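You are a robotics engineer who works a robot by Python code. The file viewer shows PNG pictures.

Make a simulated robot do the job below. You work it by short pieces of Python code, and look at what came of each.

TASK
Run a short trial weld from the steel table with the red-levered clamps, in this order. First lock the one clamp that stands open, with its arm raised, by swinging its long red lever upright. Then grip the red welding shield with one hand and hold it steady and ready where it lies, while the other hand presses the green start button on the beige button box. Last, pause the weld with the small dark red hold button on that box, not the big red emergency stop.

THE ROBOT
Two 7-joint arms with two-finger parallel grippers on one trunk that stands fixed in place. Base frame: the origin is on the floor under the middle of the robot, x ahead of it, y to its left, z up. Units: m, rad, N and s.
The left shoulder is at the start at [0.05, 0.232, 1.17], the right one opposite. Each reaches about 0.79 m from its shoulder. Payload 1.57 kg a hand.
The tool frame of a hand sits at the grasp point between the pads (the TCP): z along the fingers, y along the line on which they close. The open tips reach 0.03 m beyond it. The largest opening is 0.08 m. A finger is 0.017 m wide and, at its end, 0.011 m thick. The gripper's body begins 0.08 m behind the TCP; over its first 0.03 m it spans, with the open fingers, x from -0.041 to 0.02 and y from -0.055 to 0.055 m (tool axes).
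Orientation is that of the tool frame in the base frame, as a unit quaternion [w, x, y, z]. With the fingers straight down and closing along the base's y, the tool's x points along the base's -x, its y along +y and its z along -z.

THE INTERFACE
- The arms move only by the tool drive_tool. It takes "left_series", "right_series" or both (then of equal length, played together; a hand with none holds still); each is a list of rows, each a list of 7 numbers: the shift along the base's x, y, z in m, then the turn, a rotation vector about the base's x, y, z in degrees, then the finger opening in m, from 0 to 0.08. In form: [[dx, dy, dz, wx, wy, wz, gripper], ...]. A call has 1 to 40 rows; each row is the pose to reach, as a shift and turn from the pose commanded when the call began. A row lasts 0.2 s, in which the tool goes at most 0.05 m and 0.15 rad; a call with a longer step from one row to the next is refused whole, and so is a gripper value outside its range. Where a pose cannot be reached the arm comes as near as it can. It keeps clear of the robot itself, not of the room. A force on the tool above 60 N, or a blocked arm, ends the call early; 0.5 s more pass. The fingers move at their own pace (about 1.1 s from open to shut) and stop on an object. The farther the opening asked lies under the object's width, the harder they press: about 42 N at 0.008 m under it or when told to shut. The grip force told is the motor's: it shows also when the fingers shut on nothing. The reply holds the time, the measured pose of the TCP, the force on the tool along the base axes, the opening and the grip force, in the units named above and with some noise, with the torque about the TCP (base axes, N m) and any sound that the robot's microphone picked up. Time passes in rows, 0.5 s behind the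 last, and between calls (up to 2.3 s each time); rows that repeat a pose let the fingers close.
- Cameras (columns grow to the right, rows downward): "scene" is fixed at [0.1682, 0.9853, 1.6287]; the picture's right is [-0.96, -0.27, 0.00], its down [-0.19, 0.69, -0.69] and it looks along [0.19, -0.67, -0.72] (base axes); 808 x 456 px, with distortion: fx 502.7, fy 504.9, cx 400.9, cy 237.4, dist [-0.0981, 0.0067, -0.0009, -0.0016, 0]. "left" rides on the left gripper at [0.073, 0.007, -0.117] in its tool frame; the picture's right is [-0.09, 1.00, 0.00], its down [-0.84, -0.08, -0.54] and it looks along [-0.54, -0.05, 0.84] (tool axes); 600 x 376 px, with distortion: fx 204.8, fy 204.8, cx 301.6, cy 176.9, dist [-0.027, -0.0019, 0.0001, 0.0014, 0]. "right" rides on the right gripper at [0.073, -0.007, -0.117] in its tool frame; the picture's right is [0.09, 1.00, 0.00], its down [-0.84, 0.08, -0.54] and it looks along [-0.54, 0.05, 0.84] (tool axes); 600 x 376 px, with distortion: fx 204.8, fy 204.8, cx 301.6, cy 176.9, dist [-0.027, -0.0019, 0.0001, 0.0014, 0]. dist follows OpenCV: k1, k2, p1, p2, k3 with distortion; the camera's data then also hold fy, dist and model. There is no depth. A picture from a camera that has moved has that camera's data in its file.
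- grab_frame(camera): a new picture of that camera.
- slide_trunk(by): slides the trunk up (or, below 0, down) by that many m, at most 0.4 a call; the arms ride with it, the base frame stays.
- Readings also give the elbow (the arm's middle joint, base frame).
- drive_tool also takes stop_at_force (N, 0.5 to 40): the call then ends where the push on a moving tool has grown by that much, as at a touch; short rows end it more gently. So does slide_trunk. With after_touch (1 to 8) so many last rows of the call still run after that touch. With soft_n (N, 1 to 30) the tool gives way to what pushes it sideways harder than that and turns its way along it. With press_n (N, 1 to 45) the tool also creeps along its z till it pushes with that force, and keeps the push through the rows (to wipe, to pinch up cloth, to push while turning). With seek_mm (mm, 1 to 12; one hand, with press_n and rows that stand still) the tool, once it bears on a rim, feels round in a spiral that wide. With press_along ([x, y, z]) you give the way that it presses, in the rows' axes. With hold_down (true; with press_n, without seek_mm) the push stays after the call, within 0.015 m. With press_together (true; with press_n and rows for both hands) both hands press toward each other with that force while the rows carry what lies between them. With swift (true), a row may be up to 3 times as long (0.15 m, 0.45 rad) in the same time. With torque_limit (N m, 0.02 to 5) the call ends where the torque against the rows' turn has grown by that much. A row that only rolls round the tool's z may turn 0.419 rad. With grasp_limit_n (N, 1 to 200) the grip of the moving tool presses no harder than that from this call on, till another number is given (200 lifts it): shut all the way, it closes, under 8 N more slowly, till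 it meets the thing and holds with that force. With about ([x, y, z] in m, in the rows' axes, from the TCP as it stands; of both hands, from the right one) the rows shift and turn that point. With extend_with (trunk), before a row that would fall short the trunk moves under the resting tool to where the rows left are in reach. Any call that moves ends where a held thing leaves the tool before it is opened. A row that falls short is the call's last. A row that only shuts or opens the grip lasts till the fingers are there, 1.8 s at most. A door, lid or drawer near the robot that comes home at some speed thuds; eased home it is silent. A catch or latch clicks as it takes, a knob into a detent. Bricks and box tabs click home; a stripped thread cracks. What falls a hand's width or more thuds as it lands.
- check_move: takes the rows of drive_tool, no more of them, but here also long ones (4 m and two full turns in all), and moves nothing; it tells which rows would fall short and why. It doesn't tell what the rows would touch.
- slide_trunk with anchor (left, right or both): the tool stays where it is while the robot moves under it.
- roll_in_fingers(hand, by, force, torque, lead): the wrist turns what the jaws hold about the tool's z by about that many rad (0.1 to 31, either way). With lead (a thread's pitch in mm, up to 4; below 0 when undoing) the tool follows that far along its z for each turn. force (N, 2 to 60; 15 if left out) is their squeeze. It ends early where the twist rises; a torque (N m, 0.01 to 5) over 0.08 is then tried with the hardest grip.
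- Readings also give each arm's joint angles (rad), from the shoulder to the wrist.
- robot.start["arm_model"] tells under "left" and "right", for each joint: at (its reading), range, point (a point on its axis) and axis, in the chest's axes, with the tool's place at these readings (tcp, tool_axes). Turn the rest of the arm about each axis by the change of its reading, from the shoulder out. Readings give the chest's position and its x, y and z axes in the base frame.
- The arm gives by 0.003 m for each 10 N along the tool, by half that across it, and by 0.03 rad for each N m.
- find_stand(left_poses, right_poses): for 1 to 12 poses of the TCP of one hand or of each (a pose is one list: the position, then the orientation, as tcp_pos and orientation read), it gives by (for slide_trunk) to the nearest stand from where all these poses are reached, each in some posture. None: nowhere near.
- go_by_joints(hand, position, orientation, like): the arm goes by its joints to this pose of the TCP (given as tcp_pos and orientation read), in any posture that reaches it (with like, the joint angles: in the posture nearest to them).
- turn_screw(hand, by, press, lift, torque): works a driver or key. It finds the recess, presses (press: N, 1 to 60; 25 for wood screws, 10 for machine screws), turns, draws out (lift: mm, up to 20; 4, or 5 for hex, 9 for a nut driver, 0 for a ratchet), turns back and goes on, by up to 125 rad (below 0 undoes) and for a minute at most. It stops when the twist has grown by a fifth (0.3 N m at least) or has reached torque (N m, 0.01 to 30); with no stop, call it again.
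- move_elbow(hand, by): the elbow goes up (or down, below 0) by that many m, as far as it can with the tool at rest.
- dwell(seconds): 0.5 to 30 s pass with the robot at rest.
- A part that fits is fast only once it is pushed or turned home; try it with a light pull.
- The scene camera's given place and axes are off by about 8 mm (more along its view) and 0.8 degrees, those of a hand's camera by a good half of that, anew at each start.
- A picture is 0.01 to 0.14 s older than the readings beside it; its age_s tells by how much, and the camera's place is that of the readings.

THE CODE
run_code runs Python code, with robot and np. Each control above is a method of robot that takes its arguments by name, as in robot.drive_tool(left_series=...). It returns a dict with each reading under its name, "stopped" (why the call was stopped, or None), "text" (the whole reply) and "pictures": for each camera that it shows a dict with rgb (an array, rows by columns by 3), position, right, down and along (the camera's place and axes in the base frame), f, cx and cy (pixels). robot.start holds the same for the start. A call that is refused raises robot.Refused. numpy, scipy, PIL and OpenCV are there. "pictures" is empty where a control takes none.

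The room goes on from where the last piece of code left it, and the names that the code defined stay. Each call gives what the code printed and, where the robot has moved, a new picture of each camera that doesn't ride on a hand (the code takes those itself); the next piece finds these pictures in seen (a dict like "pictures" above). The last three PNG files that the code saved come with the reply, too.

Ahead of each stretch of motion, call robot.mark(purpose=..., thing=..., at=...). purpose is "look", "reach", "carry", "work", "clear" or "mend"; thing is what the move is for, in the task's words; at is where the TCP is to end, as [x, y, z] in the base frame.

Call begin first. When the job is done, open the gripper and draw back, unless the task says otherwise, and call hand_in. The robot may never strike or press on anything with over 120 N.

Request:
begin()

```text
The code runs in /workdir/runs/start0.
time: 0.0
left_tcp_pos: [0.3619, 0.3932, 1.1776]
left_orientation: [0.0, -0.001, 1.0, 0.0]
left_contact_force: [-0.8, -0.5, -0.4]
left_moment: [0.0, -0.03, -0.03]
left_finger_gap: 0.0798
left_grasp_force: 0.1
left_joint angles: [-0.147, 2.162, 0.433, 1.696, 2.189, -1.712, 0.347]
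left_elbow: [0.0945, 0.4714, 1.3356]
right_tcp_pos: [0.4087, 0.0262, 1.1366]
right_orientation: [0.0, -0.002, 1.0, -0.001]
right_contact_force: [0.8, -0.4, -0.3]
right_moment: [0.01, 0.0, 0.01]
right_finger_gap: 0.0802
right_grasp_force: 0.0
right_joint angles: [1.815, 0.058, -1.279, 1.351, -1.388, 1.916, -1.782]
right_elbow: [0.3361, -0.23, 1.2459]
trunk travel left (down, up): [-0.338, 0.104]
chest position: [-0.0005, 0.0002, 1.1704]
chest axes: [[1.0, 0.0004, 0.0], [-0.0004, 1.0, 0.0], [0.0, 0.0, 1.0]]
at 0 s; pictures: scene
```

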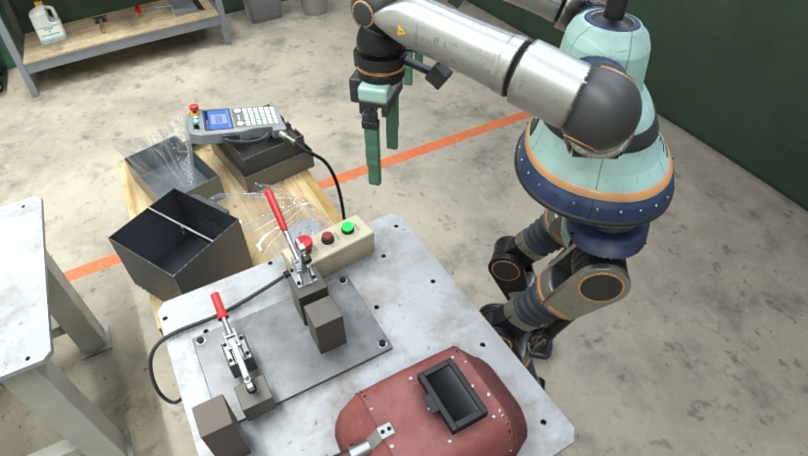

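```python
from PIL import Image
import cv2
print(robot.start.keys())
print(robot.start['arm_model'])
P={}
for c in ['scene','left','right']:
    r=robot.grab_frame(camera=c)
    p=r['pictures'][c]; P[c]=p
    print(c,{k:v for k,v in p.items() if k!='rgb'})
    im=Image.fromarray(p['rgb']); im.resize((im.width*2,im.height*2),Image.LANCZOS).save(f'{c}0.png')
```

```text
dict_keys(['stopped', 'text', 'time', 'left_tcp_pos', 'left_orientation', 'left_contact_force', 'left_moment', 'left_finger_gap', 'left_grasp_force', 'left_joint angles', 'left_elbow', 'right_tcp_pos', 'right_orientation', 'right_contact_force', 'right_moment', 'right_finger_gap', 'right_grasp_force', 'right_joint angles', 'right_elbow', 'trunk travel left (down, up)', 'chest position', 'chest axes', 'pictures', 'arm_model'])
{'left': {'at': [-0.14713, 2.16194, 0.43267, 1.69629, 2.18829, -1.71164, 0.34662], 'range': [[-1.15192, 2.96706], [-0.40143, 2.56563], [-2.56563, 2.56563], [0.03491, 2.51327], [-2.86234, 2.86234], [-2.00713, 2.00713], [-3.00197, 3.00197]], 'point': [[0.05, 0.1677, 0.0], [0.05, 0.2321, 0.0], [0.0572, 0.3054, 0.0487], [0.0931, 0.4719, 0.1666], [0.182, 0.4572, 0.1909], [0.3625, 0.3922, 0.2181], [0.3625, 0.3922, 0.1631]], 'axis': [[0.0, -1.0, 0.0], [0.9892, 0.0, -0.1467], [-0.0817, -0.8303, -0.5512], [0.3043, 0.5059, -0.8071], [-0.9314, 0.3357, -0.1407], [-0.3391, -0.9407, -0.0001], [-0.0003, 0.0, 1.0]], 'slides': [False, False, False, False, False, False, False], 'tcp': [0.3626, 0.3922, 0.0081], 'tool_axes': [[-1.0, -0.0007, -0.0003], [-0.0007, 1.0, 0.0], [0.0003, 0.0, -1.0]]}, 'right': {'at': [1.81532, 0.05829, -1.27933, 1.35106, -1.38754, 1.91637, -1.78181], 'range': [[-1.15192, 2.96706], [-0.40143, 2.56563], [-2.56563, 2.56563], [0.03491, 2.51327], [-2.86234, 2.86234], [-2.00713, 2.00713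], [-3.00197, 3.00197]], 'point': [[0.05, -0.1677, 0.0], [0.05, -0.2321, 0.0], [0.1356, -0.2372, 0.0214], [0.3349, -0.2301, 0.077], [0.3718, -0.1515, 0.1113], [0.4098, 0.0269, 0.1768], [0.4098, 0.0269, 0.1218]], 'axis': [[0.0, -1.0, 0.0], [0.2421, 0.0, -0.9703], [0.9686, -0.0582, 0.2417], [-0.2481, -0.2868, 0.9253], [0.196, 0.9205, 0.3379], [-0.978, 0.2085, -0.0007], [0.0005, -0.001, -1.0]], 'slides': [False, False, False, False, False, False, False], 'tcp': [0.4099, 0.0267, -0.0332], 'tool_axes': [[-1.0, -0.0009, -0.0005], [-0.0009, 1.0, -0.001], [0.0005, -0.001, -1.0]]}}
scene {'position': array([0.1682, 0.9853, 1.6287]), 'right': array([-0.9635, -0.2677,  0.    ]), 'down': array([-0.1926,  0.693 , -0.6947]), 'along': array([ 0.186 , -0.6694, -0.7193]), 'f': 502.7, 'cx': 400.9, 'cy': 237.4, 'fy': 504.9, 'dist': array([-0.0981,  0.0067, -0.0009, -0.0016,  0.    ]), 'model': 'radial', 'age_s': 0.023}
left {'position': array([0.2892, 0.3993, 1.2955]), 'right': array([9.050e-02, 9.958e-01, 9.000e-04]), 'down': array([ 0.8363, -0.0766,  0.5427]), 'along': array([ 0.5406, -0.0483, -0.8398]), 'f': 204.8, 'cx': 301.6, 'cy': 176.9, 'fy': 204.8, 'dist': array([-0.027 , -0.0019,  0.0001,  0.0014,  0.    ]), 'model': 'radial', 'age_s': 0.04}
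right {'position': array([0.3368, 0.0192, 1.2543]), 'right': array([-0.0917,  0.9958, -0.0012]), 'down': array([0.8368, 0.0777, 0.542 ]), 'along': array([ 0.5398,  0.0487, -0.8404]), 'f': 204.8, 'cx': 301.6, 'cy': 176.9, 'fy': 204.8, 'dist': array([-0.027 , -0.0019,  0.0001,  0.0014,  0.    ]), 'model': 'radial', 'age_s': 0.028}
at 0 s; pictures: scene0.png, left0.png, right0.png
```

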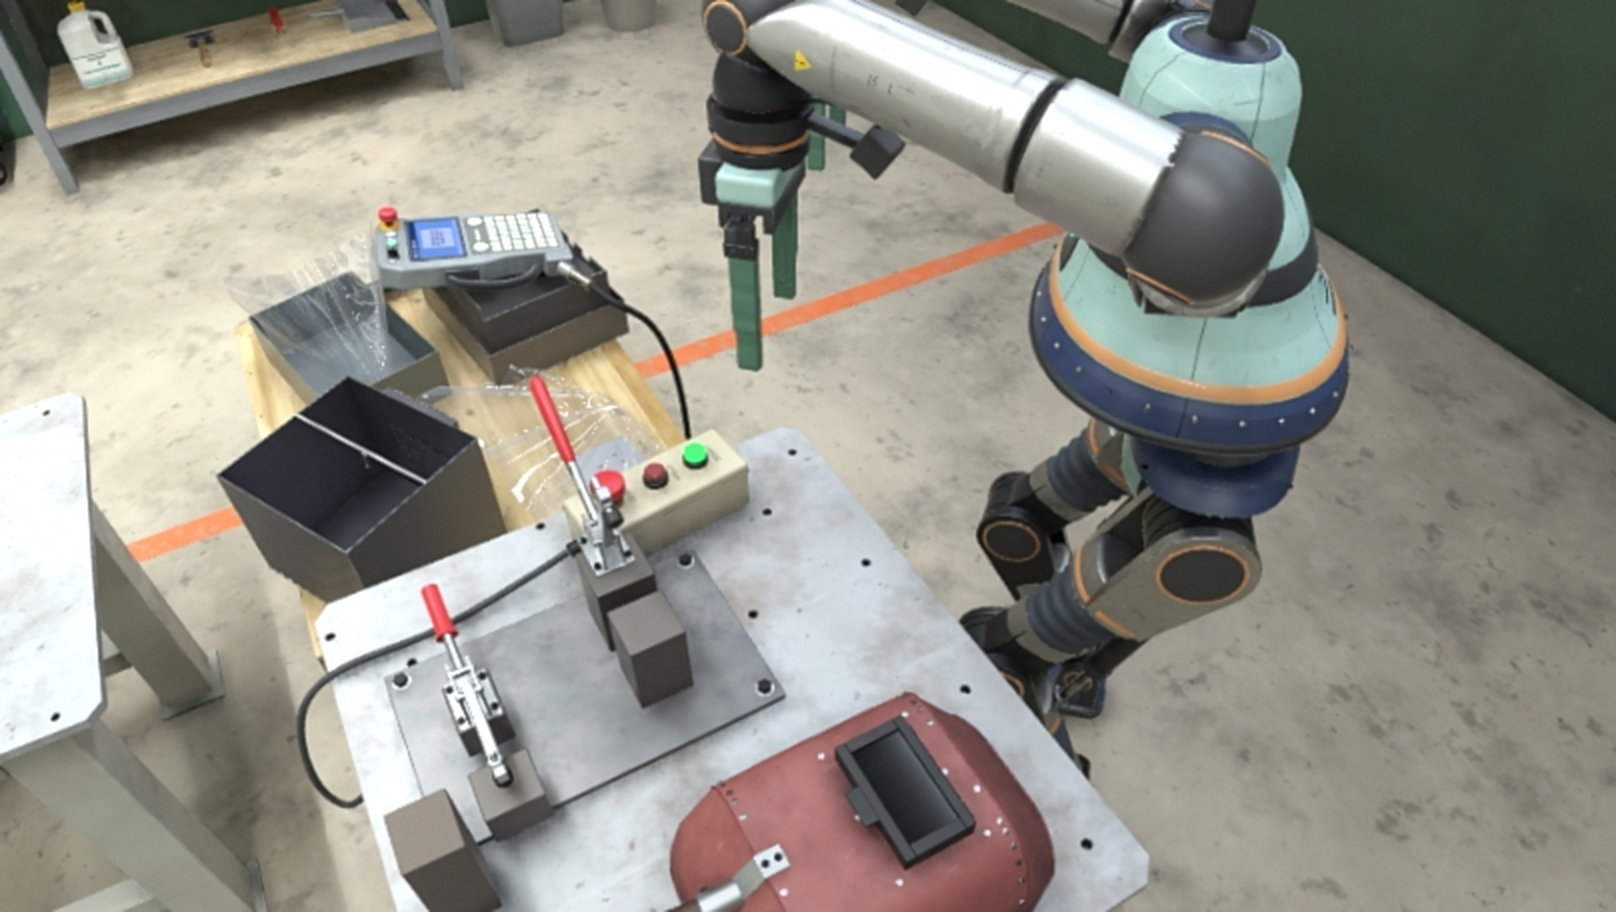

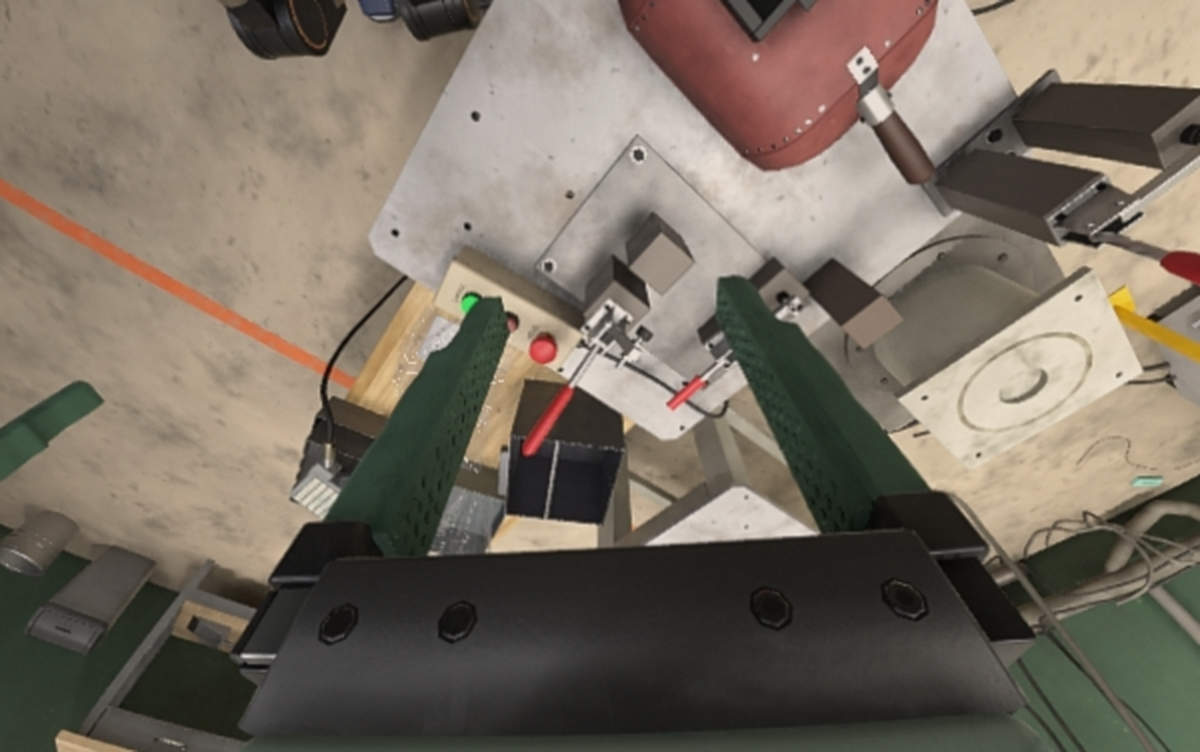

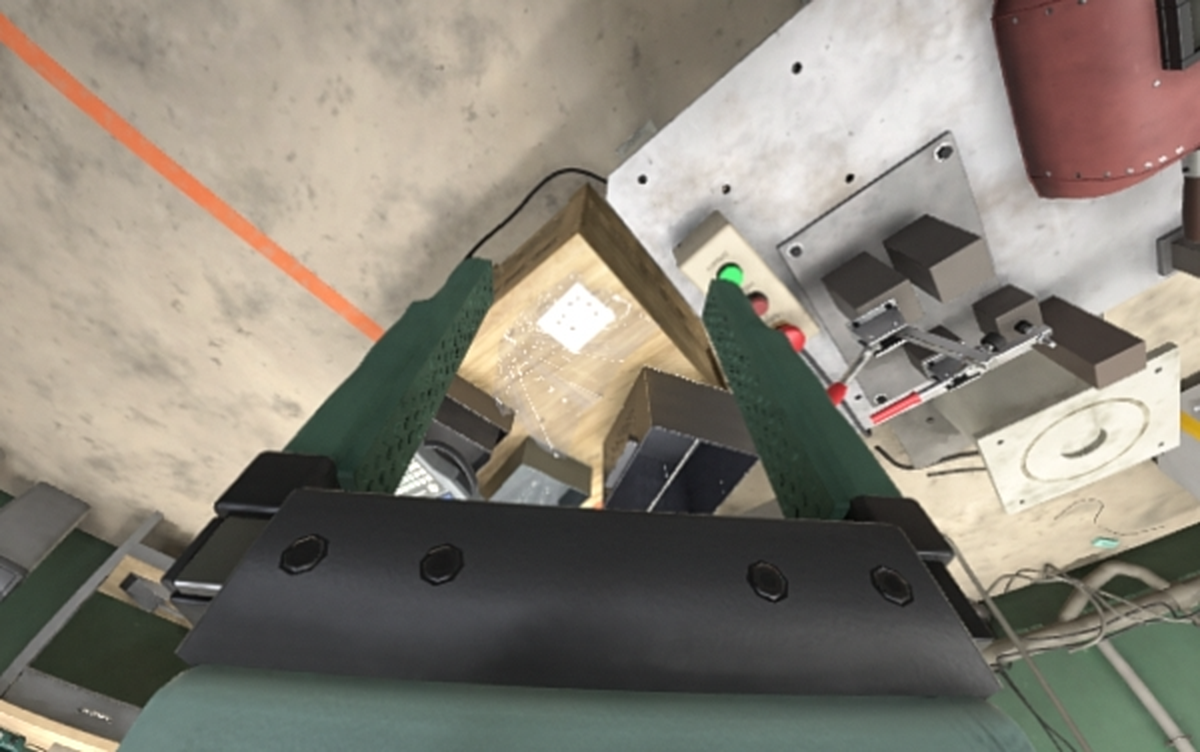

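```python
from PIL import ImageDraw
def K(p): return np.array([[p['f'],0,p['cx']],[0,p.get('fy',p['f']),p['cy']],[0,0,1.]])
def Rm(p): return np.array([p['right'],p['down'],p['along']]).T
def ray(p,u,v):
    x=cv2.undistortPoints(np.array([[[u,v]]],float),K(p),np.array(p['dist'],float),None,None,) [0,0]
    d=Rm(p)@np.array([x[0],x[1],1.]); return np.array(p['position']),d/np.linalg.norm(d)
def proj(p,X):
    X=np.atleast_2d(np.array(X,float)); c=(X-p['position'])@Rm(p)
    u,_=cv2.projectPoints(c,np.zeros(3),np.zeros(3),K(p),np.array(p['dist'],float)); return u[:,0]
def tri(*obs):
    A=np.zeros((3,3));b=np.zeros(3);rs=[]
    for p,u,v in obs:
        o,d=ray(p,u,v);M=np.eye(3)-np.outer(d,d);A+=M;b+=M@o;rs.append((o,d))
    X=np.linalg.solve(A,b)
    return X.round(4),[round(float(np.linalg.norm(np.cross(X-o,d))),4) for o,d in rs]
def onz(p,u,v,z):
    o,d=ray(p,u,v);return (o+d*(z-o[2])/d[2]).round(4)
def crop(p,box,name,s=None,step=10,pts=None):
    x0,y0,x1,y1=box
    s=s or int(1200/max(x1-x0,y1-y0))
    im=Image.fromarray(p['rgb']).crop(box).resize(((x1-x0)*s,(y1-y0)*s),Image.BICUBIC)
    d=ImageDraw.Draw(im)
    for x in range((x0//step+1)*step,x1,step):
        X=(x-x0+.5)*s; d.line([X,0,X,8],fill='yellow'); d.text((X-8,10),str(x),fill='yellow')
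    for y in range((y0//step+1)*step,y1,step):
        Y=(y-y0+.5)*s; d.line([0,Y,8,Y],fill='yellow'); d.text((10,Y-5),str(y),fill='yellow')
    if pts is not None:
        for u,v in pts:
            X=(u-x0+.5)*s;Y=(v-y0+.5)*s; d.ellipse([X-3,Y-3,X+3,Y+3],outline='cyan')
    im.save(name); print(name,'origin',x0,y0,'scale',s)
crop(P['scene'],(240,175,390,325),'a.png',8)
crop(P['left'],(215,95,365,245),'b.png',8)
crop(P['right'],(400,95,550,245),'c.png',8)
```

```text
a.png origin 240 175 scale 8
b.png origin 215 95 scale 8
c.png origin 400 95 scale 8
at 0 s; pictures: a.png, b.png, c.png
```

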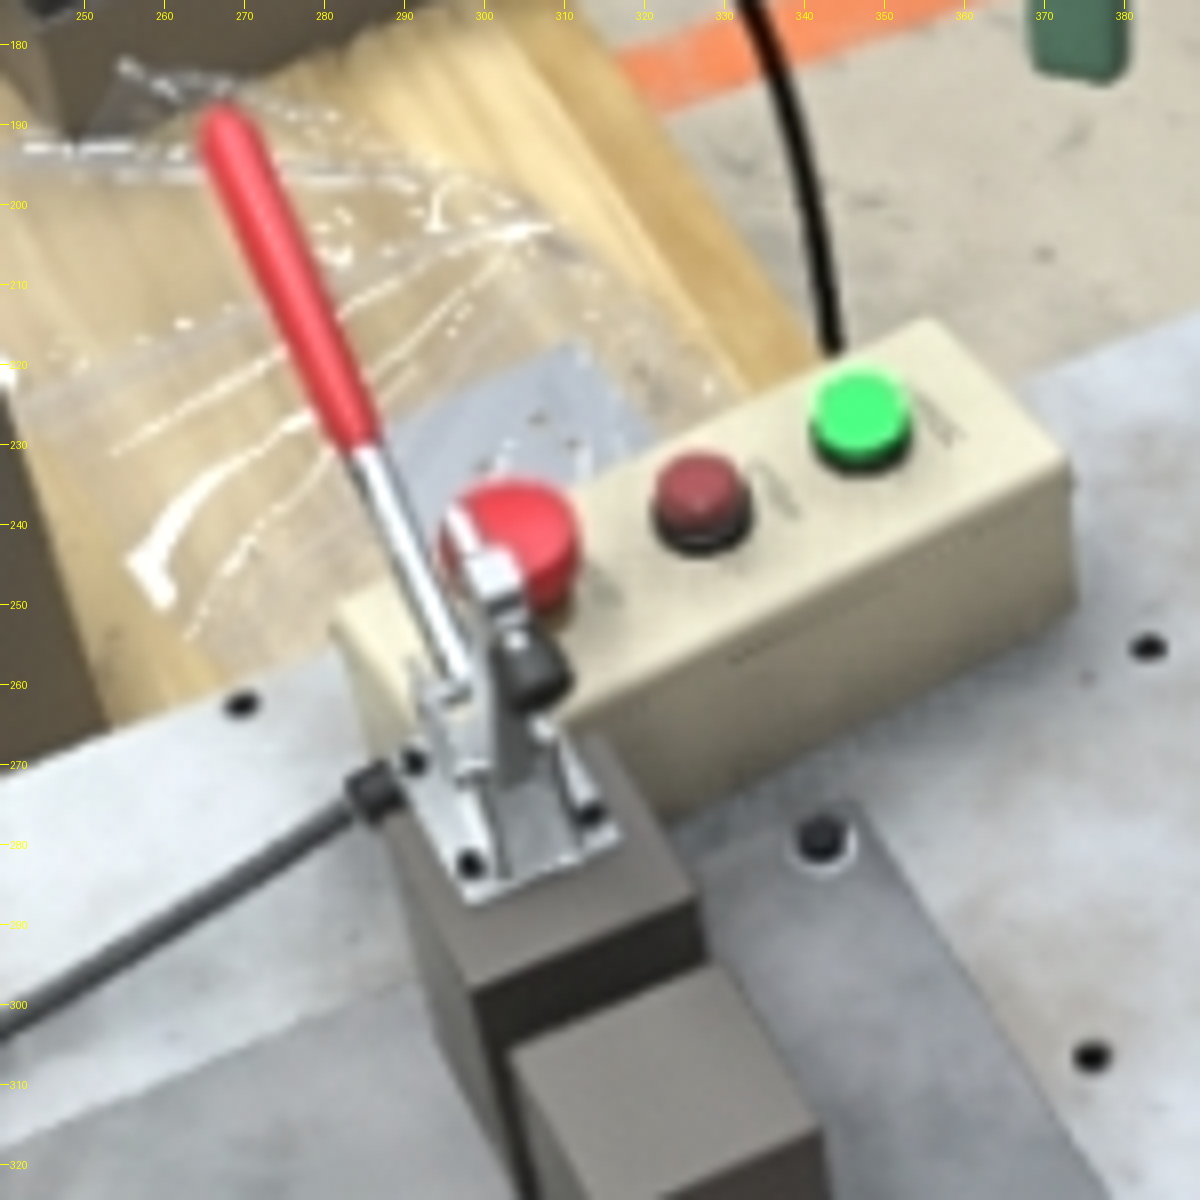

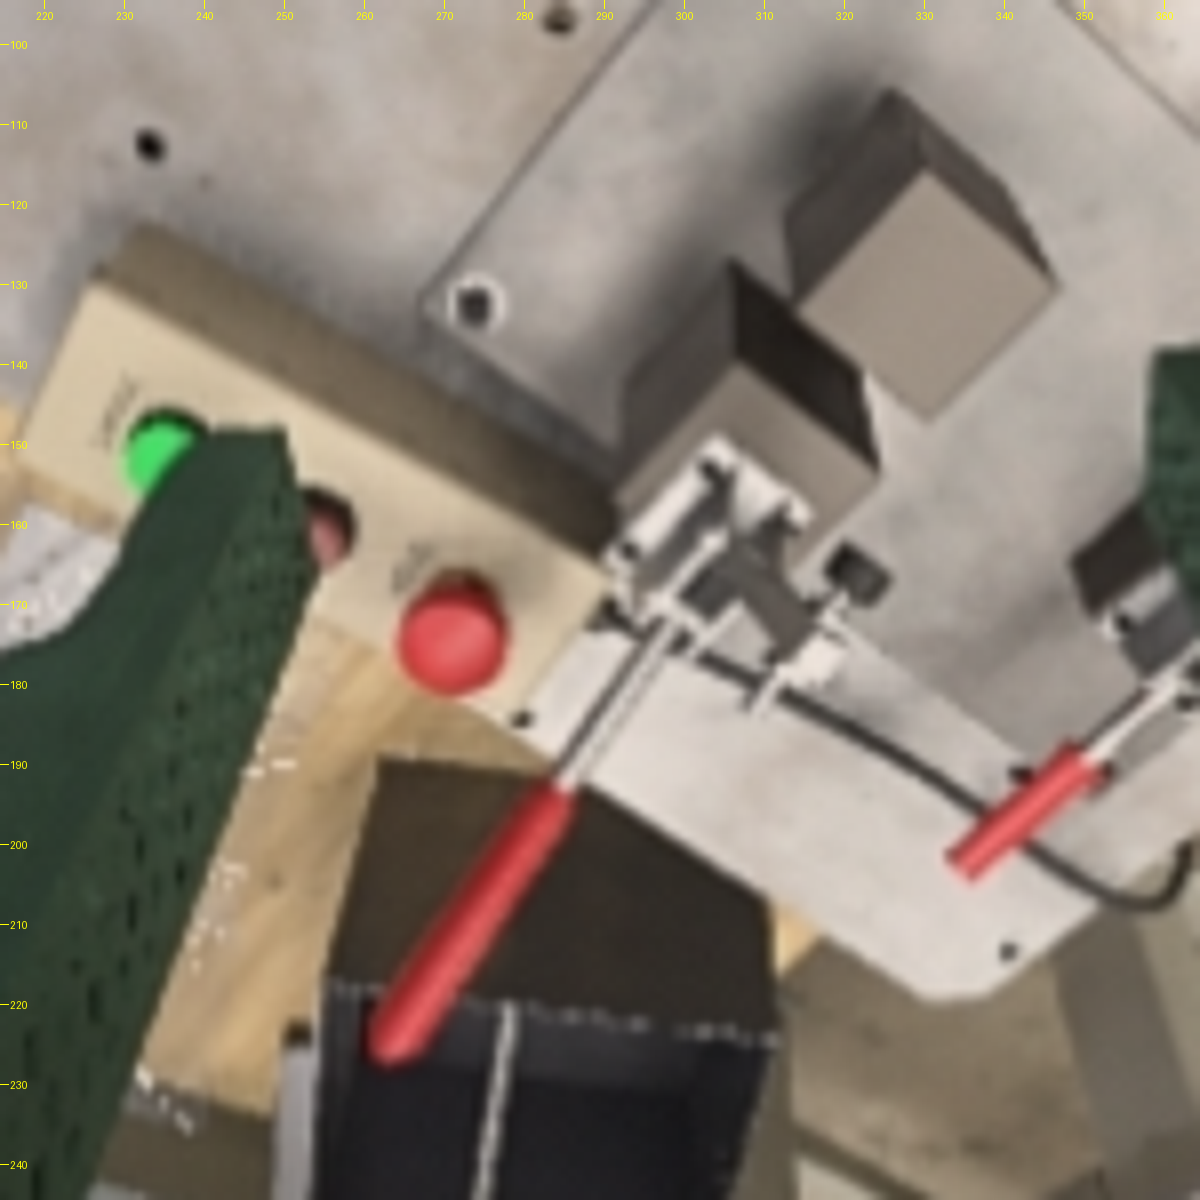

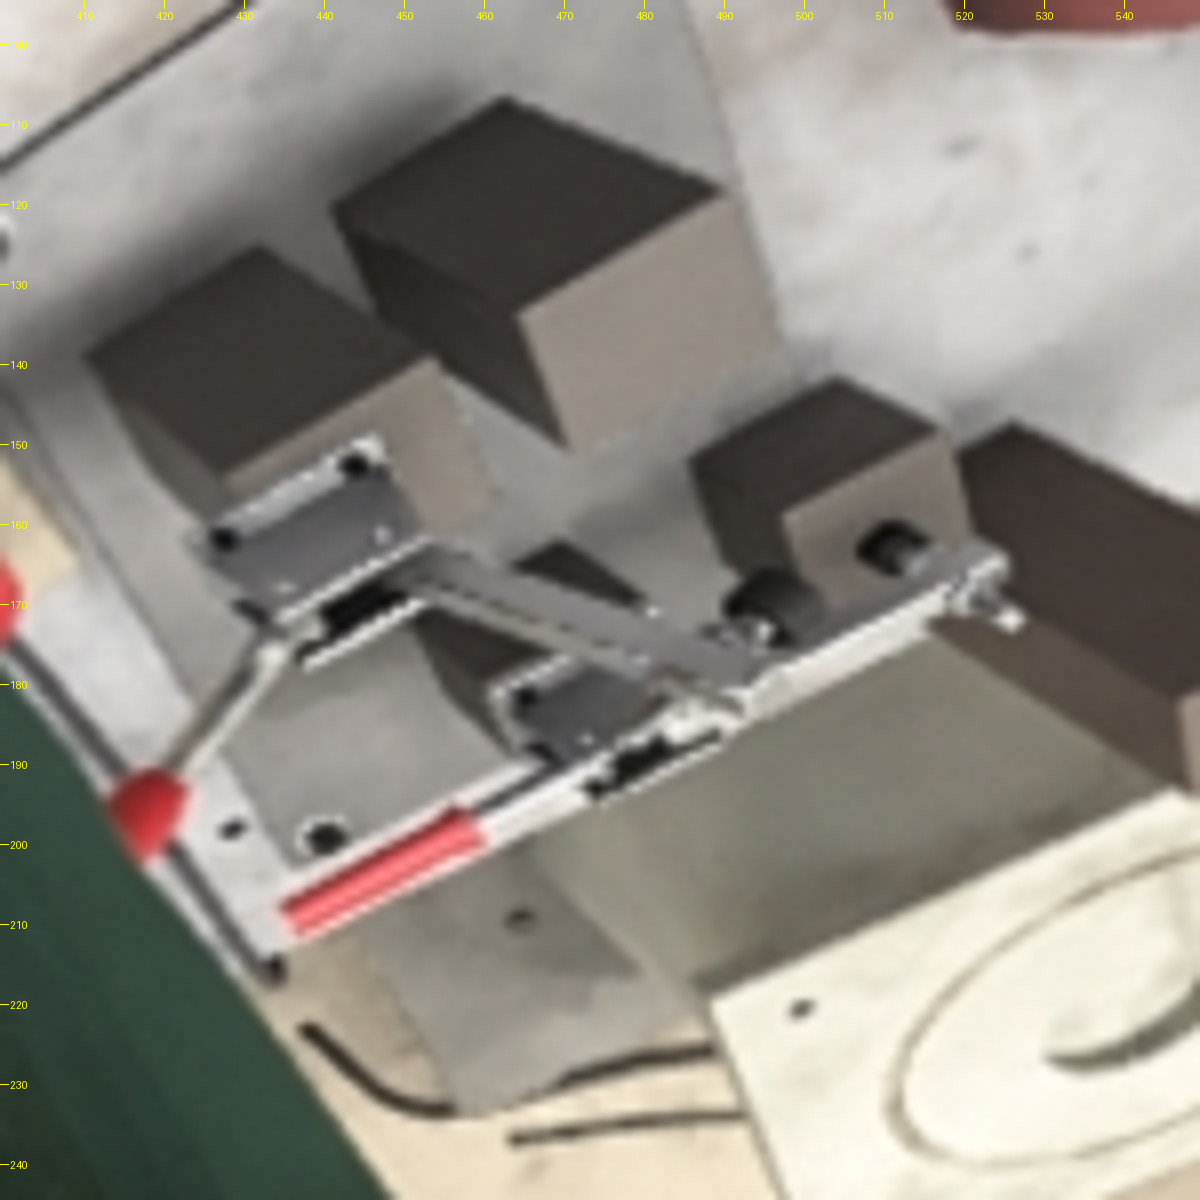

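```python
def dark(p,u,v,r=3):
    g=p['rgb'].astype(float).mean(2)
    for _ in range(3):
        x0,y0=int(round(u)),int(round(v)); w=g[y0-r:y0+r+1,x0-r:x0+r+1]
        t=(w.min()+np.percentile(w,80))/2; m=np.clip(t+0.25*(t-w.min())-w,0,None)
        yy,xx=np.mgrid[y0-r:y0+r+1,x0-r:x0+r+1]; u=(m*xx).sum()/m.sum(); v=(m*yy).sum()/m.sum()
    return round(u,2),round(v,2)
feat={'A':{'scene':(396,226),'left':(197.3,116),'right':(320.7,89.7)},
'B':{'scene':(383,255.4),'left':(233.2,112.7),'right':(363,94)},
'C':{'scene':(375.9,306.6),'left':(284.4,97),'right':(424.6,89)},
'D':{'scene':(432.5,281),'left':(237.5,57.7),'right':(398,33.7)},
'b1':{'scene':(342,279.3),'left':(273.8,132.6),'right':(397.7,125.3)},
'b2':{'scene':(382,343),'left':(319.3,77),'right':(471.5,76)},
'b3':{'scene':(200.3,340),'right':(440.2,199.2)},
'E':{'scene':(269.6,262.5),'left':(279.7,184.3)},
'F':{'scene':(164.7,318),'left':(340.6,213.3)},
'G':{'scene':(205.7,331),'right':(428.6,198.2)}}
for k,f in feat.items():
    for c in f: f[c]=dark(P[c],*f[c])
feat.update({
's1':{'scene':(313.2,276),'left':(303.6,153.3),'right':(443.7,152.6)},
's2':{'left':(292.8,163.3),'right':(427.6,161.8)},
's3':{'scene':(298.3,282.5),'left':(312.2,159.7)},
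'red0':{'scene':(284.6,229.8),'left':(284.6,193.3),'right':(420.5,192.6)},
'redtip':{'scene':(267.5,190.3),'left':(263.6,224.3)},
'anv1':{'scene':(328,294.6),'left':(313.8,133.2),'right':(464.3,133.7)},
'anv2':{'scene':(342,315.7),'left':(330.4,115.6),'right':(490.2,118.3)},
'anv3':{'scene':(303,306),'left':(330.4,147.7),'right':(470.7,151.3)},
'ped1':{'scene':(326.6,286.5),'left':(306.7,139.7),'right':(453.5,139)},
'ped2':{'scene':(298.8,298.5),'left':(324.4,153.7)},
'green':{'scene':(346.9,225.9),'left':(235,152.2),'right':(364.7,137.3)},
'hold':{'scene':(326.7,235.3),'right':(378.5,151.7)},
'estop':{'scene':(303.3,241.5),'left':(271,174.8)},
'pad':{'scene':(306.3,258.5),'left':(321.8,166.3),'right':(496,170)},
'spin':{'scene':(296.5,238.5),'left':(308.7,183)},
})
for k,f in feat.items(): print(k,f,tri(*[(P[c],*f[c]) for c in f]))
crop(P['scene'],(320,330,560,456),'a.png',5)
crop(P['left'],(300,0,600,170),'b.png',5)
crop(P['right'],(320,90,440,210),'c.png',8)
```

```text
A {'scene': (np.float64(395.73), np.float64(225.7)), 'left': (np.float64(197.1), np.float64(115.95)), 'right': (np.float64(320.74), np.float64(89.45))} (array([0.432 , 0.0764, 0.6933]), [0.0029, 0.0025, 0.0052])
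B {'scene': (np.float64(383.12), np.float64(255.51)), 'left': (np.float64(233.21), np.float64(112.83)), 'right': (np.float64(362.92), np.float64(94.33))} (array([0.4332, 0.1868, 0.6942]), [0.0028, 0.0028, 0.0052])
C {'scene': (np.float64(376.02), np.float64(306.74)), 'left': (np.float64(284.38), np.float64(97.28)), 'right': (np.float64(424.4), np.float64(88.59))} (array([0.4037, 0.3414, 0.6943]), [0.0024, 0.0035, 0.0055])
D {'scene': (np.float64(432.51), np.float64(280.94)), 'left': (np.float64(237.18), np.float64(57.64)), 'right': (np.float64(398.11), np.float64(33.52))} (array([0.2958, 0.2338, 0.6955]), [0.0029, 0.0028, 0.0054])
b1 {'scene': (np.float64(342.13), np.float64(279.55)), 'left': (np.float64(273.77), np.float64(132.99)), 'right': (np.float64(397.46), np.float64(125.35))} (array([0.5006, 0.2976, 0.708 ]), [0.0024, 0.0027, 0.0047])
b2 {'scene': (np.float64(381.96), np.float64(342.97)), 'left': (np.float64(318.83), np.float64(77.06)), 'right': (np.float64(471.5), np.float64(75.82))} (array([0.3597, 0.4385, 0.7084]), [0.002, 0.0026, 0.0045])
b3 {'scene': (np.float64(200.15), np.float64(340.08)), 'right': (np.float64(440.36), np.float64(199.4))} (array([0.7409, 0.5403, 0.7049]), [0.0025, 0.0025])
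E {'scene': (np.float64(269.79), np.float64(262.7)), 'left': (np.float64(278.65), np.float64(186.57))} (array([0.7086, 0.2787, 0.688 ]), [0.0048, 0.0048])
F {'scene': (np.float64(164.59), np.float64(317.95)), 'left': (np.float64(343.64), np.float64(215.78))} (array([0.8539, 0.5123, 0.7109]), [0.004, 0.004])
G {'scene': (np.float64(205.4), np.float64(330.77)), 'right': (np.float64(428.77), np.float64(198.2))} (array([0.7499, 0.509 , 0.6913]), [0.0031, 0.0031])
s1 {'scene': (313.2, 276), 'left': (303.6, 153.3), 'right': (443.7, 152.6)} (array([0.5257, 0.3829, 0.8102]), [0.0023, 0.0026, 0.0048])
s2 {'left': (292.8, 163.3), 'right': (427.6, 161.8)} (array([0.5511, 0.3518, 0.8123]), [0.0031, 0.0031])
s3 {'scene': (298.3, 282.5), 'left': (312.2, 159.7)} (array([0.5525, 0.4046, 0.8064]), [0.0008, 0.0008])
red0 {'scene': (284.6, 229.8), 'left': (284.6, 193.3), 'right': (420.5, 192.6)} (array([0.6063, 0.3265, 0.8712]), [0.0025, 0.002, 0.0046])
redtip {'scene': (267.5, 190.3), 'left': (263.6, 224.3)} (array([0.6683, 0.2665, 0.919 ]), [0.0004, 0.0004])
anv1 {'scene': (328, 294.6), 'left': (313.8, 133.2), 'right': (464.3, 133.7)} (array([0.4777, 0.4145, 0.8028]), [0.005, 0.0014, 0.0058])
anv2 {'scene': (342, 315.7), 'left': (330.4, 115.6), 'right': (490.2, 118.3)} (array([0.435 , 0.456 , 0.8028]), [0.0019, 0.0027, 0.0045])
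anv3 {'scene': (303, 306), 'left': (330.4, 147.7), 'right': (470.7, 151.3)} (array([0.5192, 0.4551, 0.8025]), [0.0023, 0.0031, 0.0052])
ped1 {'scene': (326.6, 286.5), 'left': (306.7, 139.7), 'right': (453.5, 139)} (array([0.4916, 0.395 , 0.8028]), [0.0019, 0.0027, 0.0044])
ped2 {'scene': (298.8, 298.5), 'left': (324.4, 153.7)} (array([0.539 , 0.4385, 0.8004]), [0.0006, 0.0006])
green {'scene': (346.9, 225.9), 'left': (235, 152.2), 'right': (364.7, 137.3)} (array([0.5198, 0.192 , 0.7781]), [0.0036, 0.0032, 0.0067])
hold {'scene': (326.7, 235.3), 'right': (378.5, 151.7)} (array([0.5528, 0.2369, 0.7792]), [0.0052, 0.0052])
estop {'scene': (303.3, 241.5), 'left': (271, 174.8)} (array([0.5951, 0.2834, 0.7966]), [0.0, 0.0])
pad {'scene': (306.3, 258.5), 'left': (321.8, 166.3), 'right': (496, 170)} (array([0.509 , 0.4229, 0.914 ]), [0.0025, 0.0024, 0.0048])
spin {'scene': (296.5, 238.5), 'left': (308.7, 183)} (array([0.5423, 0.3921, 0.9297]), [0.0005, 0.0005])
a.png origin 320 330 scale 5
b.png origin 300 0 scale 5
c.png origin 320 90 scale 8
at 0 s; pictures: a.png, b.png, c.png
```

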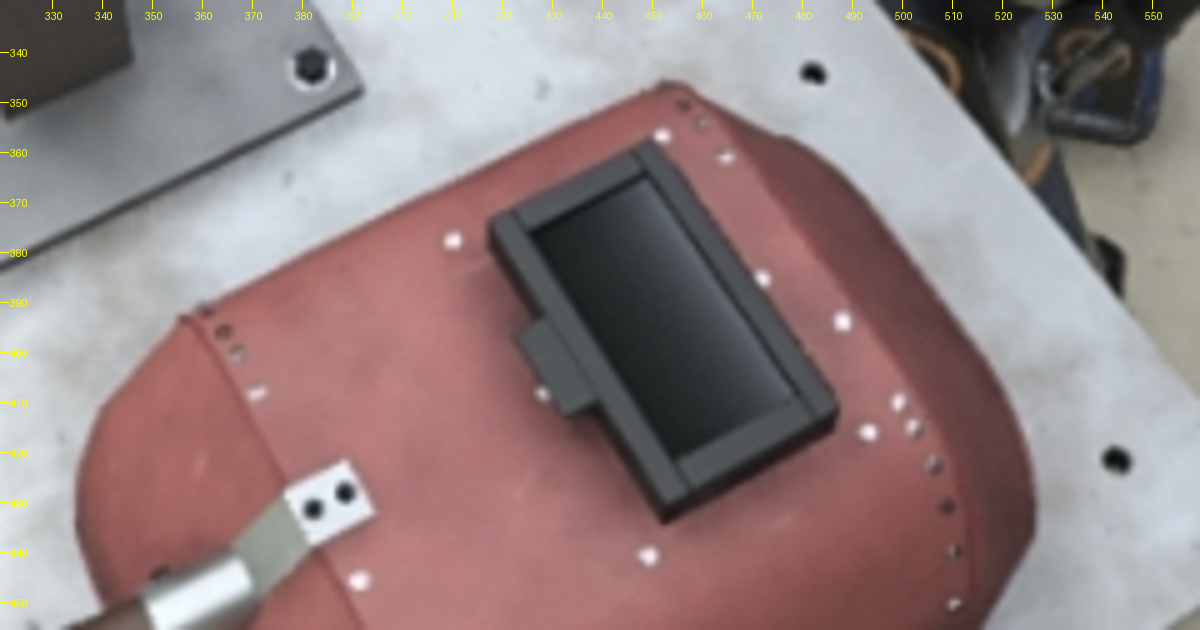

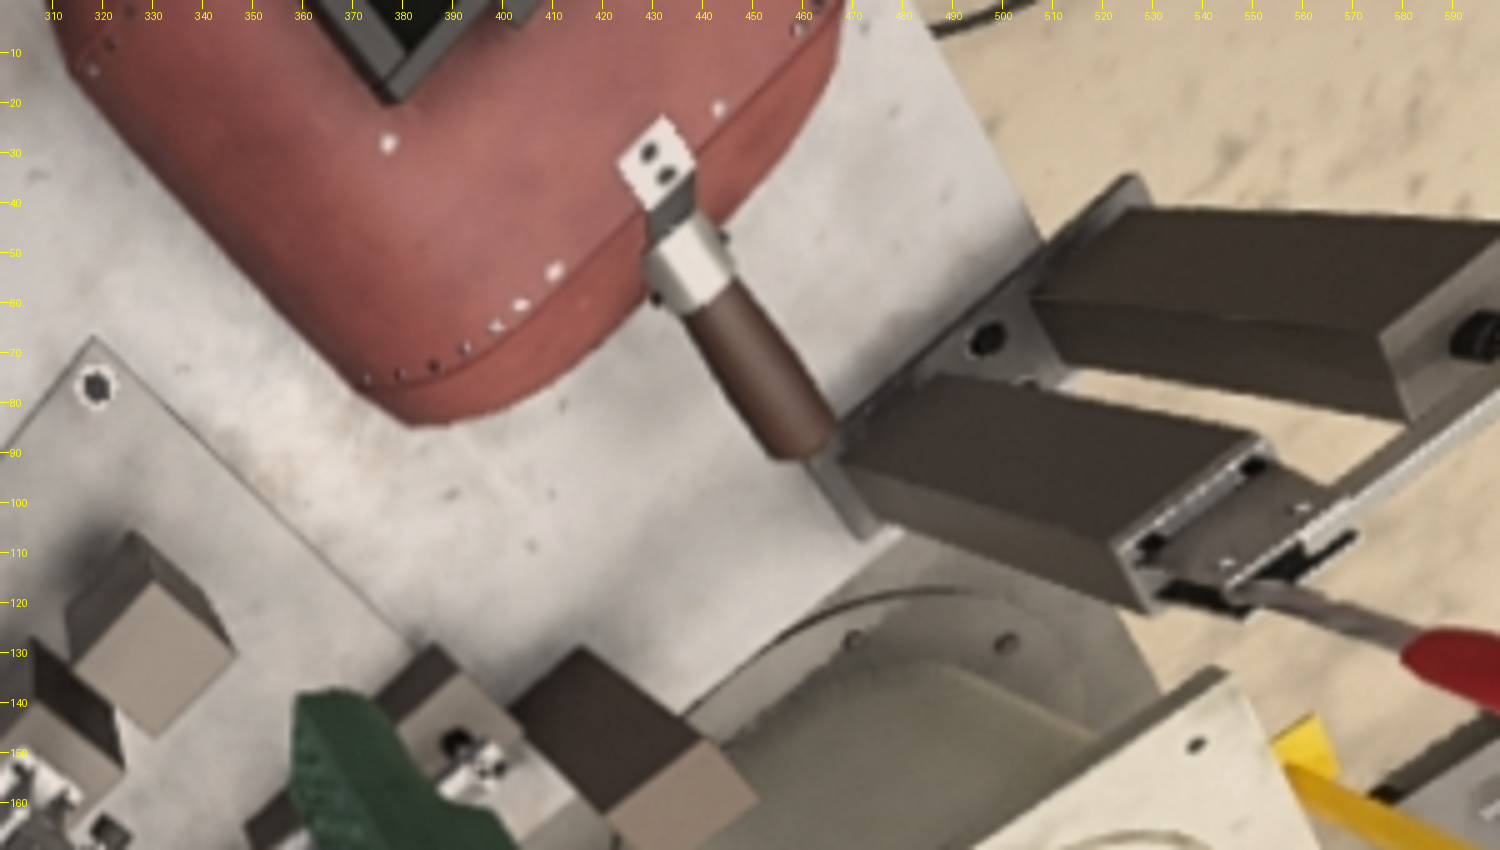

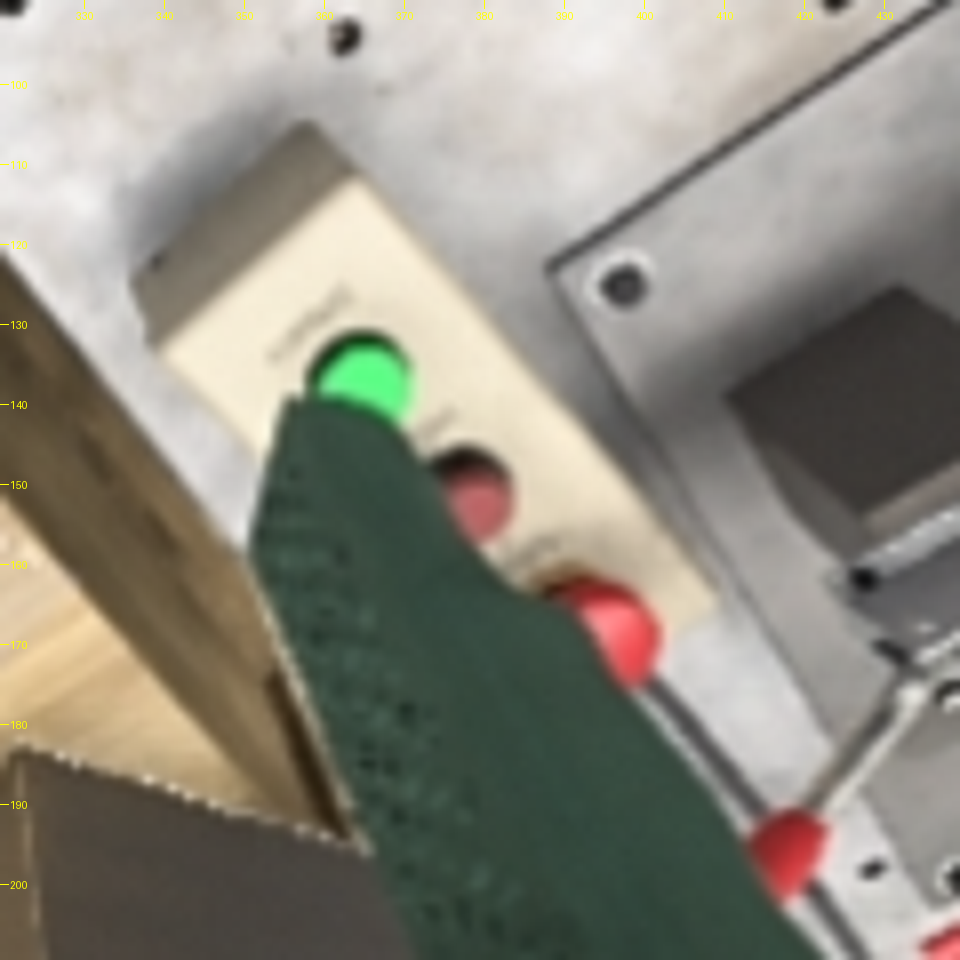

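```python
crop(P['scene'],(340,50,440,200),'a.png',8)
crop(P['left'],(200,120,420,280),'b.png',6)
crop(P['right'],(190,115,410,275),'c.png',6)
```

```text
a.png origin 340 50 scale 8
b.png origin 200 120 scale 6
c.png origin 190 115 scale 6
at 0 s; pictures: a.png, b.png, c.png
```

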